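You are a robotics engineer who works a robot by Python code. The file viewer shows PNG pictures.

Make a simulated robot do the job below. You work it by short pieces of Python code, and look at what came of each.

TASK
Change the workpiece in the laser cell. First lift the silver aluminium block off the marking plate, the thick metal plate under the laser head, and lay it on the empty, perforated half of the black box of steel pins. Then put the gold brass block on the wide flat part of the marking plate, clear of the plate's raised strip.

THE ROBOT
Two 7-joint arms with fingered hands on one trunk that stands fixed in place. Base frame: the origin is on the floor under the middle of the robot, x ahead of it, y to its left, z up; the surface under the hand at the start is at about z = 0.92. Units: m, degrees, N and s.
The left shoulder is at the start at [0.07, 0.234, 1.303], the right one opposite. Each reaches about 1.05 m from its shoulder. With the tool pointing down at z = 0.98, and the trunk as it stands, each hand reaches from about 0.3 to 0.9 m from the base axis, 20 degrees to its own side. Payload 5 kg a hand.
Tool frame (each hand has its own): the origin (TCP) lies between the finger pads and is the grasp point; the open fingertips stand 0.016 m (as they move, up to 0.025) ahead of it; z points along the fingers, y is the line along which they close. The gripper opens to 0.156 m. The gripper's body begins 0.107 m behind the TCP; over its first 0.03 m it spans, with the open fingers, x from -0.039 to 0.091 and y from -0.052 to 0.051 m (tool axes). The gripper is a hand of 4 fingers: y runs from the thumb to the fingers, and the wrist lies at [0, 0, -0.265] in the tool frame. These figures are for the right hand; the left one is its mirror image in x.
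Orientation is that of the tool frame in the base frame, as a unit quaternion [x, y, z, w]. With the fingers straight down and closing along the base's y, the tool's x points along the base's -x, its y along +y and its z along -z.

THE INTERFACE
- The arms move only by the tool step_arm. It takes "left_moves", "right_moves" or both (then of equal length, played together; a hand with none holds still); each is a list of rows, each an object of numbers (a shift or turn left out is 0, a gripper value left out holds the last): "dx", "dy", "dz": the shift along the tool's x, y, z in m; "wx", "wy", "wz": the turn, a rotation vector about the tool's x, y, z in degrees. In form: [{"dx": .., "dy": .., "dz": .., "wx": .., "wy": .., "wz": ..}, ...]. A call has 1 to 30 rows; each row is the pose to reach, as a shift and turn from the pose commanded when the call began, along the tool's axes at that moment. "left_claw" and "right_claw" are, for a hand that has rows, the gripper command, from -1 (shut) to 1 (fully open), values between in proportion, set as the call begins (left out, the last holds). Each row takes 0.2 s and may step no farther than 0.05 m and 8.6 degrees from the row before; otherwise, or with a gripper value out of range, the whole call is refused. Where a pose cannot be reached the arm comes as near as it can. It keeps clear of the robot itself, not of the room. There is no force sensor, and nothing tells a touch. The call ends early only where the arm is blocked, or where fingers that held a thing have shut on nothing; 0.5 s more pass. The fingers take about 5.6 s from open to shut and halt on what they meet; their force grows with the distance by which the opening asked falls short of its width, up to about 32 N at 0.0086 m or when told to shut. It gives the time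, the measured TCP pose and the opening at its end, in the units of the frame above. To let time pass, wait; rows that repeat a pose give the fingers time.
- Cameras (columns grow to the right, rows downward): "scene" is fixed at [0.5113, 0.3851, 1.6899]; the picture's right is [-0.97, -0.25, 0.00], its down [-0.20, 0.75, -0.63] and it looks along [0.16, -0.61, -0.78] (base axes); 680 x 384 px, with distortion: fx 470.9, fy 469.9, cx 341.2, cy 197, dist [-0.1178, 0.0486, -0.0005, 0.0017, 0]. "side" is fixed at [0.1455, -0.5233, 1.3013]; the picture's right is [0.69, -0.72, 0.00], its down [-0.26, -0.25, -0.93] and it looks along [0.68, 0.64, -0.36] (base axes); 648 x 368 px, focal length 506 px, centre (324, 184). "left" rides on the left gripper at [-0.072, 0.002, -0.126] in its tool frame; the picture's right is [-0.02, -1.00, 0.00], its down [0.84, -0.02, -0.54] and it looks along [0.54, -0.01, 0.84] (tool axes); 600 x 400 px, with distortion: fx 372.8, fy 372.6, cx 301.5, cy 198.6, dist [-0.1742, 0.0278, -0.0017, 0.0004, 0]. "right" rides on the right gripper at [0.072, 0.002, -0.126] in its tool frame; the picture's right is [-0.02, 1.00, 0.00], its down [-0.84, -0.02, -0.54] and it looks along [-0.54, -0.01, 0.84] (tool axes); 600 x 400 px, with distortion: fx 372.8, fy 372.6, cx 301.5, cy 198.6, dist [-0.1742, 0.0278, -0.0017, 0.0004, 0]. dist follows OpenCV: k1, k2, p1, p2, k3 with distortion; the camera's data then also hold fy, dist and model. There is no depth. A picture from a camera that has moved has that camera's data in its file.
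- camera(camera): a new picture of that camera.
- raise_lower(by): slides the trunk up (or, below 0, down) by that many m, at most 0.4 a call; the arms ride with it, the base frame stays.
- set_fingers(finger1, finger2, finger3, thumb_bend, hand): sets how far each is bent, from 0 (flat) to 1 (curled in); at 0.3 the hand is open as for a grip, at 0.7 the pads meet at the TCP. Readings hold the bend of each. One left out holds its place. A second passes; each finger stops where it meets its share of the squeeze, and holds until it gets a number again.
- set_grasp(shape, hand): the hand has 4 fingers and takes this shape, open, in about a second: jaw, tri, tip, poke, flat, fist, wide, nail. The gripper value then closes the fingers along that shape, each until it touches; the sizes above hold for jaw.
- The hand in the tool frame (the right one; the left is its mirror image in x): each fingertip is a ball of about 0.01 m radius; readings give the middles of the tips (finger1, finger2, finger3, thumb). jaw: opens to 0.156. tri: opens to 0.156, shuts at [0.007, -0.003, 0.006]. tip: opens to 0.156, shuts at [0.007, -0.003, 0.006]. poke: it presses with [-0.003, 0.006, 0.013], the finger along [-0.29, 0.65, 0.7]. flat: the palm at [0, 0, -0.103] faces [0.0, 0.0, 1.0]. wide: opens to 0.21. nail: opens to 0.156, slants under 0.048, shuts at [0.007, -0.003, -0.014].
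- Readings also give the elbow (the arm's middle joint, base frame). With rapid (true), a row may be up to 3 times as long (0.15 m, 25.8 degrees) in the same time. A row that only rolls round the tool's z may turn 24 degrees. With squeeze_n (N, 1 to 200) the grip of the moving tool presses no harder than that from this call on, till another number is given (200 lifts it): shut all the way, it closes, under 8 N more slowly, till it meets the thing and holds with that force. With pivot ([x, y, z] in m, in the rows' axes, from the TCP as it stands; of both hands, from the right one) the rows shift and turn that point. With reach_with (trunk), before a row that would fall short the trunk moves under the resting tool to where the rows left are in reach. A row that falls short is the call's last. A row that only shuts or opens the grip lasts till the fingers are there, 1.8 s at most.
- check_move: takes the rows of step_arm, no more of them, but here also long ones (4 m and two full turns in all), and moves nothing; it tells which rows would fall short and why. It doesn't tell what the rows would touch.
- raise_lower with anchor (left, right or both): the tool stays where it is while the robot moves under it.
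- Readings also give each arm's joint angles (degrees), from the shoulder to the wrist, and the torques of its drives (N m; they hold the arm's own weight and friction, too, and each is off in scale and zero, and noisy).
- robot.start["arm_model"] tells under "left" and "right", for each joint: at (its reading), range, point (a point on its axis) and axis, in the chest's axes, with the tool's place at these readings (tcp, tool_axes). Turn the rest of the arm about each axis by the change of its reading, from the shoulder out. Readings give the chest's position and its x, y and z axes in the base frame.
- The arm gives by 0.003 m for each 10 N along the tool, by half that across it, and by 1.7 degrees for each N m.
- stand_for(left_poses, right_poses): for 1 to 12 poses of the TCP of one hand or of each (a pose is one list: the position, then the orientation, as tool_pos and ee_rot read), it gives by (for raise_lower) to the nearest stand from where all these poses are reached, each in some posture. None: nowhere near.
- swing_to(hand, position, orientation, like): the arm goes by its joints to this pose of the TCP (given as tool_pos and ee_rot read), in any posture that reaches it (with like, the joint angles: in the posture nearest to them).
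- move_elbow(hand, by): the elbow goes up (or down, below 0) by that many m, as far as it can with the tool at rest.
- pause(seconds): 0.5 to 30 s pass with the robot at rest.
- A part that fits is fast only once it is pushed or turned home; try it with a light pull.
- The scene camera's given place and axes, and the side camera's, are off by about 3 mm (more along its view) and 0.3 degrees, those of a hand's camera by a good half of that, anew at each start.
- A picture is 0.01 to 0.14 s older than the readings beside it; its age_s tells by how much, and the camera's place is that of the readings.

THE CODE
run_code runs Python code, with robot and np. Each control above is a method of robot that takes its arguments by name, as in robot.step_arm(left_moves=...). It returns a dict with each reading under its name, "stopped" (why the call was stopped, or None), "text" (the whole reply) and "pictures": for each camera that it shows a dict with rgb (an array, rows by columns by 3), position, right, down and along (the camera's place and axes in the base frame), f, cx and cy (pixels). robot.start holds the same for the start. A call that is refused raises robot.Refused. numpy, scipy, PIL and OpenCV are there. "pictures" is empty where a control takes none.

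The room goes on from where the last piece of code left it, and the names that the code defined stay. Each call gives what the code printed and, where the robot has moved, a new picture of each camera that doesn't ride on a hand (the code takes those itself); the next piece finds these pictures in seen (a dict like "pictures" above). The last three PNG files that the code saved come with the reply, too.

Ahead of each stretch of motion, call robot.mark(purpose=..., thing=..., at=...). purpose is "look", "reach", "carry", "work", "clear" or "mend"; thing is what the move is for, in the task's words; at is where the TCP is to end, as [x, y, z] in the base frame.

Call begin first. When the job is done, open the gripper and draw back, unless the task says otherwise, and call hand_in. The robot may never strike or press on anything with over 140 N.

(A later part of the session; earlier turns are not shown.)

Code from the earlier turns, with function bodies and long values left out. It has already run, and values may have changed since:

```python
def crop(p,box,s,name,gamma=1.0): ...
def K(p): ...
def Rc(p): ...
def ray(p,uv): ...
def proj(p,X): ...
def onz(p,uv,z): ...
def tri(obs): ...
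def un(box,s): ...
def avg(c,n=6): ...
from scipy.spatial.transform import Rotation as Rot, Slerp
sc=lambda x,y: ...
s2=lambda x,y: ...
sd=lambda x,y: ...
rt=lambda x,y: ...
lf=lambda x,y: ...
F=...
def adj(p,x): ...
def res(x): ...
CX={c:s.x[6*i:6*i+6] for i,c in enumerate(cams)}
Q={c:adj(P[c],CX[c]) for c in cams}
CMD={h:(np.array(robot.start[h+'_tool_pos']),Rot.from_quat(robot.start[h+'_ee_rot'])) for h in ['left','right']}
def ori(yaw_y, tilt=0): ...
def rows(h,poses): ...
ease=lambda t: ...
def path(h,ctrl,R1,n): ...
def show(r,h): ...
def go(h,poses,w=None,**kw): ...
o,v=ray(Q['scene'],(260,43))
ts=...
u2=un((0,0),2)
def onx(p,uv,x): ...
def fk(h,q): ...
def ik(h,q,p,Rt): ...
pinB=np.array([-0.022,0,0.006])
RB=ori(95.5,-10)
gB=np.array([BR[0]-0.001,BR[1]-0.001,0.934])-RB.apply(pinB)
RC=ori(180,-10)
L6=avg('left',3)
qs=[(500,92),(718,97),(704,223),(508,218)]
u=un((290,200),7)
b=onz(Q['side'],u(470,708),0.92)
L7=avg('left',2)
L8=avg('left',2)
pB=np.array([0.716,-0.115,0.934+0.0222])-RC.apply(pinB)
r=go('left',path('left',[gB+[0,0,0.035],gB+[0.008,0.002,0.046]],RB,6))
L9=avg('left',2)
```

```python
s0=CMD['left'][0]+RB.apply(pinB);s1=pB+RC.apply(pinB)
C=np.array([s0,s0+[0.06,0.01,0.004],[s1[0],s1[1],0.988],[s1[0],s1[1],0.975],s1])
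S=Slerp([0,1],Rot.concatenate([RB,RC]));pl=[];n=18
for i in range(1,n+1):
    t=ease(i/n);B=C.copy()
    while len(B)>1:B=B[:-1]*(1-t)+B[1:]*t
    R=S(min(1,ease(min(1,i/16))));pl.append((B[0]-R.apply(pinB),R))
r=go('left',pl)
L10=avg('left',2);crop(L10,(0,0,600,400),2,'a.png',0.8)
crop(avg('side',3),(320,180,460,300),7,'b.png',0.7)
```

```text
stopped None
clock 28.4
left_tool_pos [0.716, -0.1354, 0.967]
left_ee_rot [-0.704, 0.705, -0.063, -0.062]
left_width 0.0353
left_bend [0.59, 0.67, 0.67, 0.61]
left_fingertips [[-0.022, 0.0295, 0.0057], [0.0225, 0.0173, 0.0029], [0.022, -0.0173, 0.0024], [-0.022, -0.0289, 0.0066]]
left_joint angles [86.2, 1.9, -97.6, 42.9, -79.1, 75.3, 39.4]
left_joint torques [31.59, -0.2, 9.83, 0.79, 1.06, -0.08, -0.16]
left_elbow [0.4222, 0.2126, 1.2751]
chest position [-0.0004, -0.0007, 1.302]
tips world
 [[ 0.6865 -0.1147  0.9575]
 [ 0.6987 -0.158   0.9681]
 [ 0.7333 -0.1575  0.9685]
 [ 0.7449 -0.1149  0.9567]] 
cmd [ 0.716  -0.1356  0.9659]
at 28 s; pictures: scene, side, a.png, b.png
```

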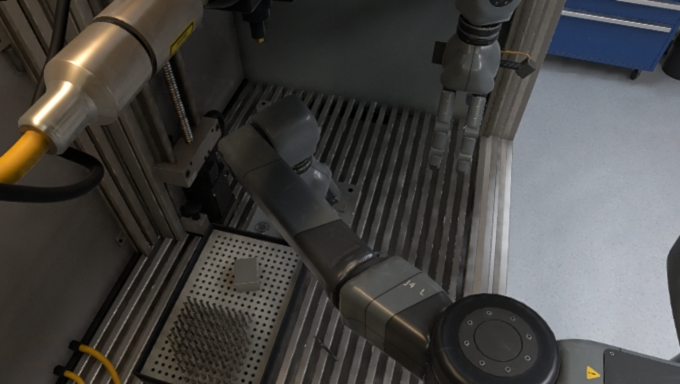

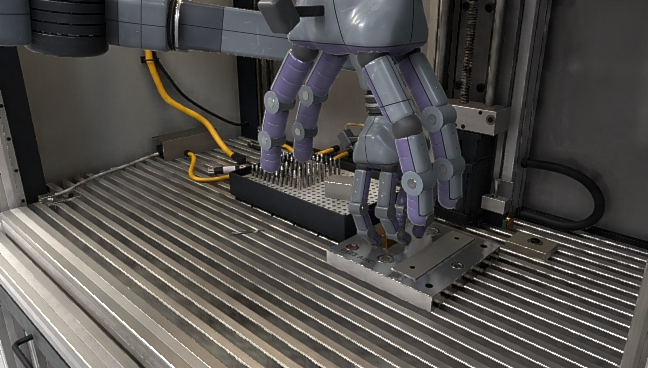

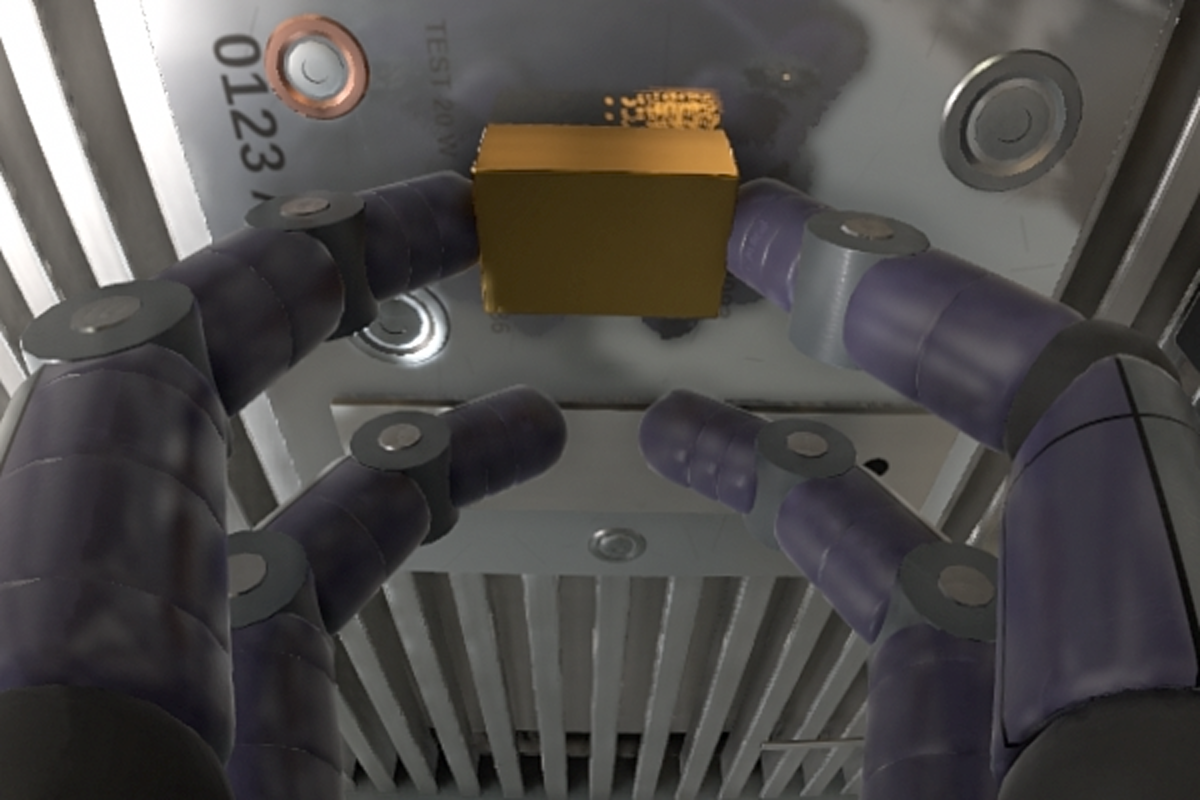

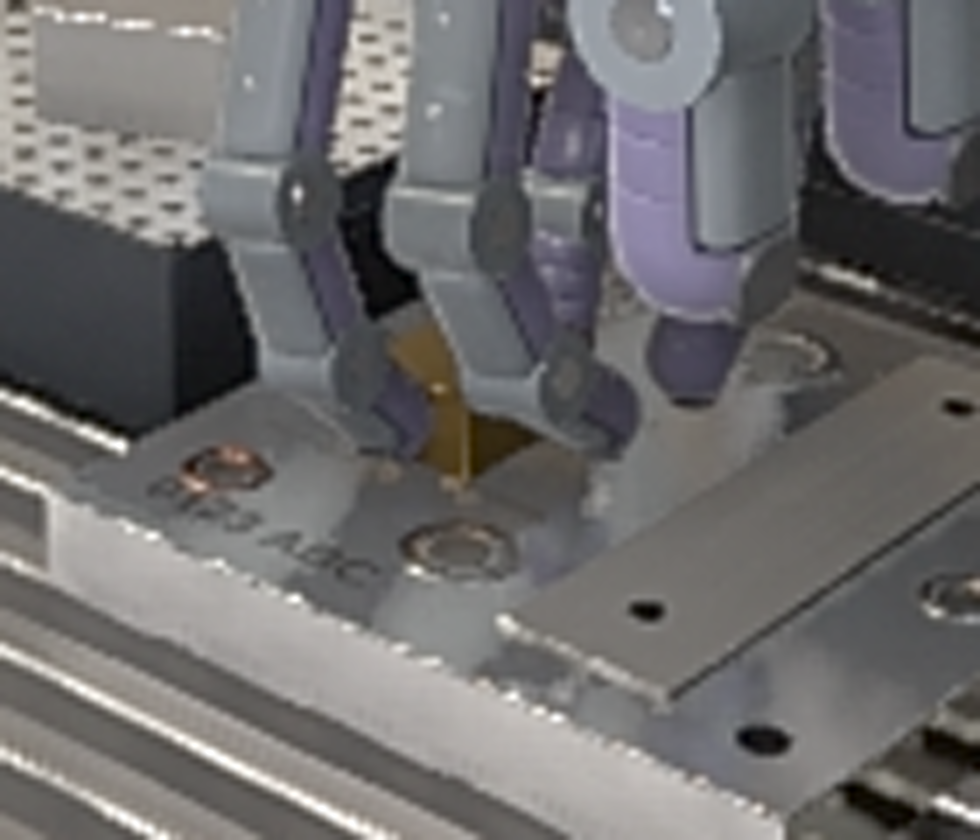

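```python
endL=np.array([0.60,-0.02,1.08])
robot.mark(purpose='clear',thing='gold brass block',at=endL.tolist())
r=go('left',[CMD['left']],w=0.066)
assert r['left_width']>0.058
pl=path('left',[pB+[0,0,0.05],pB+[-0.03,0.005,0.07],endL],RC,15)
print(min(np.min(np.linalg.norm(o+ts[:,None]*v-(p+R.apply([0,0,-.265])),axis=1)) for p,R in pl))
r=go('left',pl,w=0.156)
Sc=adj(avg('scene',4),CX['scene']);Sd=adj(avg('side',4),CX['side'])
crop(Sc,(200,150,400,310),6,'a.png',0.6)
crop(Sd,(300,160,480,300),6,'b.png',0.7)
Rr=adj(avg('right',4),CX['right']);crop(Rr,(260,130,520,400),4,'c.png',0.8)
```

```text
stopped None
clock 29.9
left_tool_pos [0.7146, -0.1362, 0.9643]
left_ee_rot [-0.704, 0.705, -0.063, -0.062]
left_width 0.0687
left_bend [0.49, 0.53, 0.53, 0.53]
left_fingertips [[-0.0222, 0.0512, 0.006], [0.0221, 0.0419, 0.0055], [0.0216, -0.0421, 0.0068], [-0.0227, -0.0423, 0.006]]
left_joint angles [86.1, 1.7, -97.7, 42.7, -79.1, 75.3, 39.3]
left_joint torques [31.73, 0.92, 10.85, 0.59, 1.17, -0.06, -0.17]
left_elbow [0.4197, 0.2144, 1.2763]
chest position [-0.0002, -0.0007, 1.302]
tips world
 [[ 0.6634 -0.1153  0.9544]
 [ 0.6727 -0.1589  0.9627]
 [ 0.7567 -0.1587  0.9615]
 [ 0.7569 -0.115   0.9545]] 
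cmd [ 0.716  -0.1356  0.9659]
0.09210961379841552
stopped None
clock 33.4
left_tool_pos [0.5985, -0.0193, 1.0777]
left_ee_rot [-0.704, 0.704, -0.061, -0.062]
left_width 0.156
left_bend [0.3, 0.3, 0.3, 0.3]
left_fingertips [[-0.0218, 0.0884, 0.0067], [0.0214, 0.0871, 0.0068], [0.0224, -0.0879, 0.0064], [-0.0222, -0.088, 0.0066]]
left_joint angles [97.4, 32.0, -95.9, 87.2, -77.9, 80.2, 54.2]
left_joint torques [28.06, -0.02, 15.29, -0.01, 1.29, 0.0, -0.08]
left_elbow [0.3841, 0.3918, 1.3381]
chest position [-0.0002, -0.0006, 1.302]
tips world
 [[ 0.5101  0.001   1.0674]
 [ 0.5114 -0.0415  1.0748]
 [ 0.6864 -0.0425  1.0752]
 [ 0.6865  0.0014  1.0672]] 
cmd [ 0.6  -0.02  1.08]
at 33 s; pictures: scene, side, a.png, b.png, c.png
```

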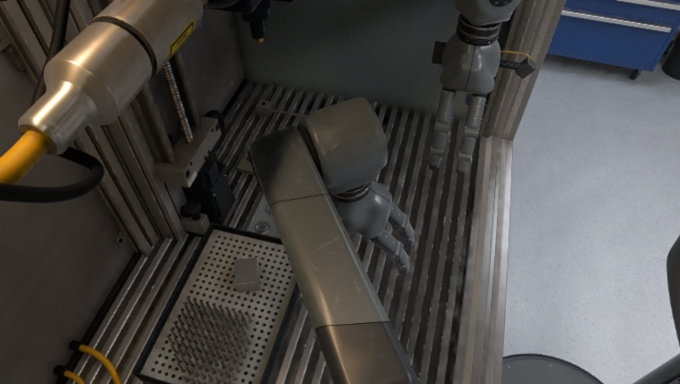

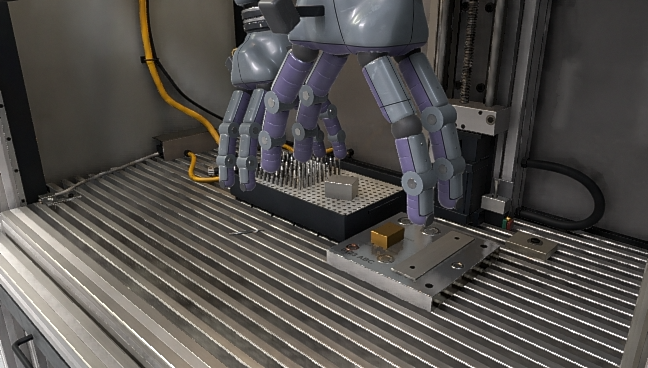

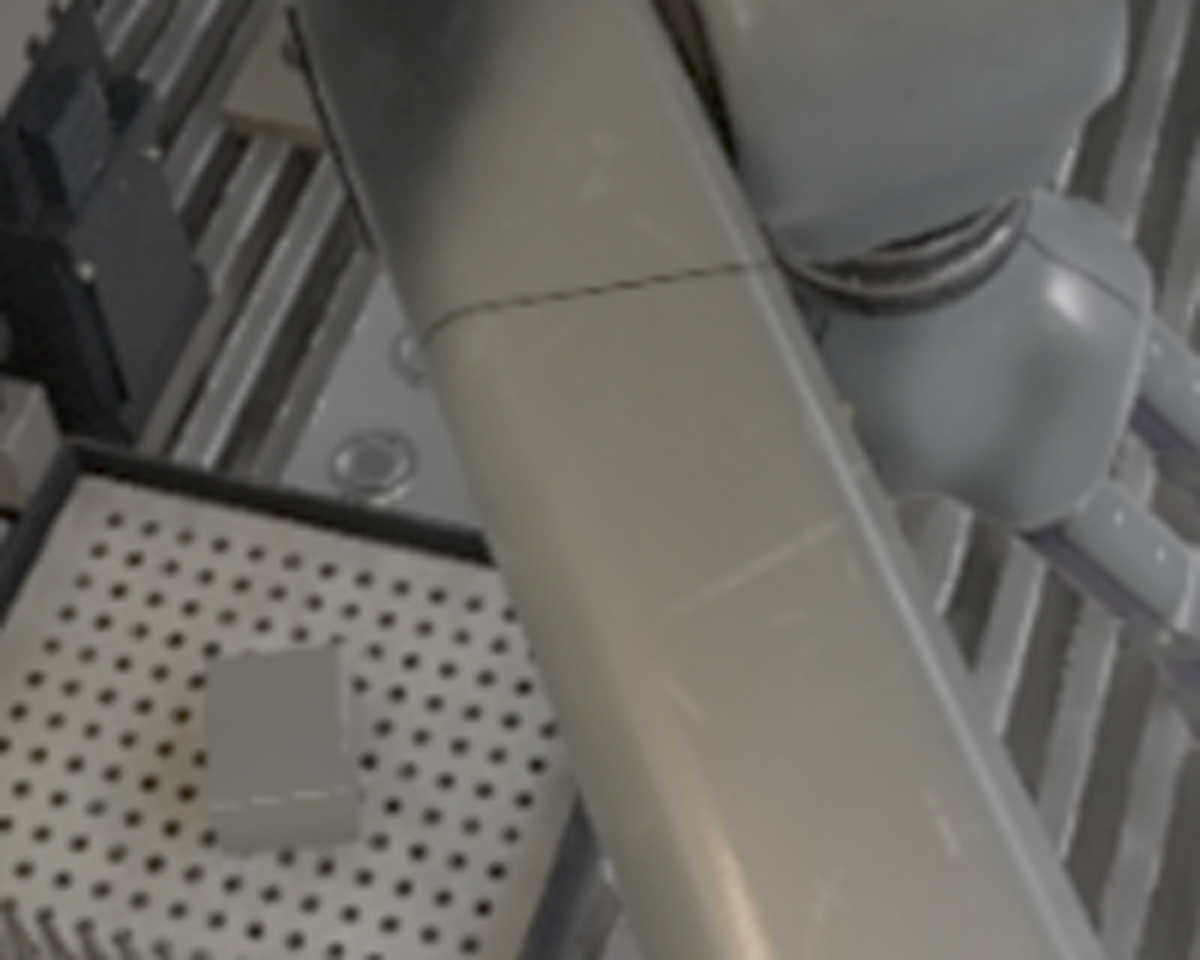

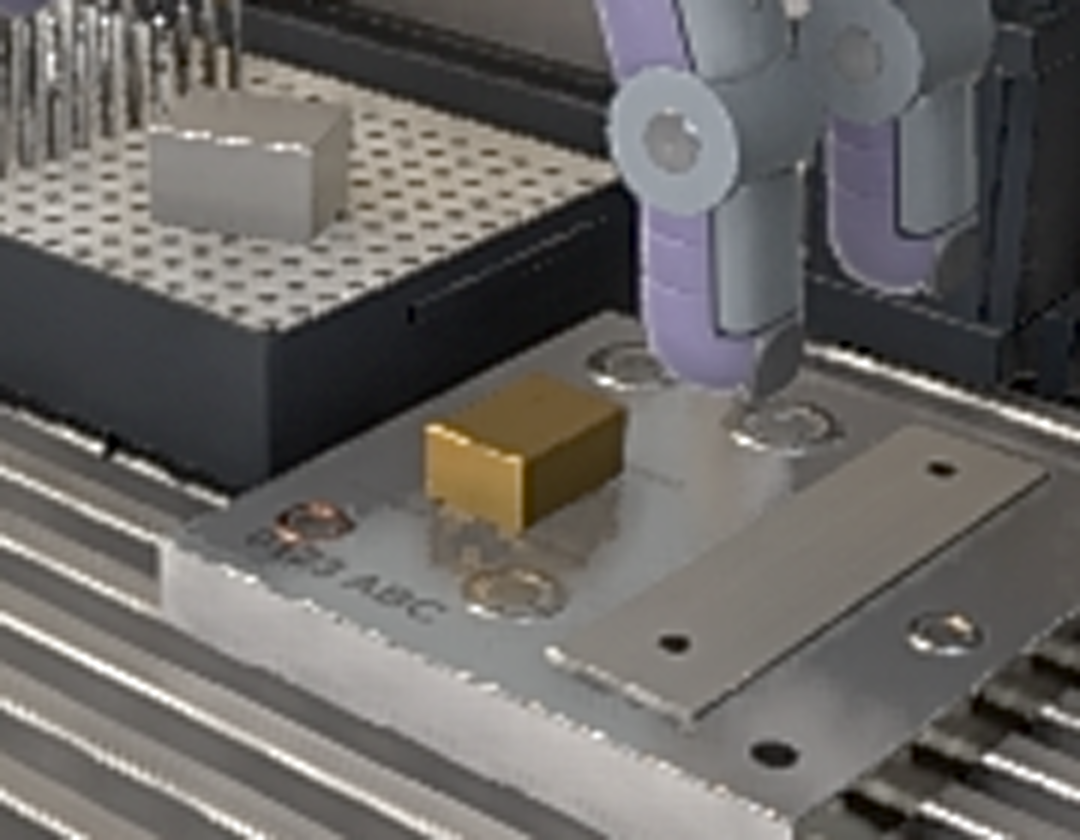

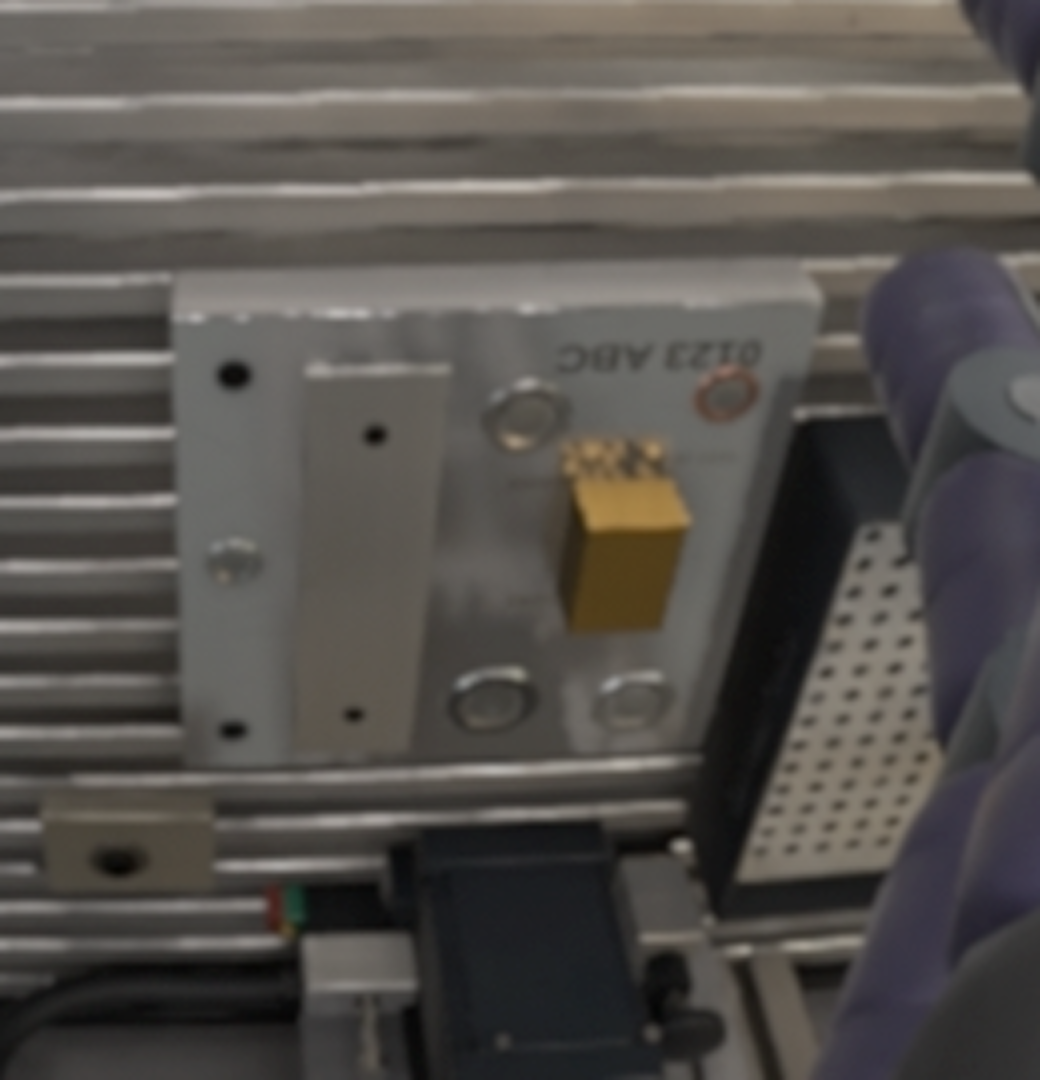

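Request:
hand_in()

```text
Handed in.
```

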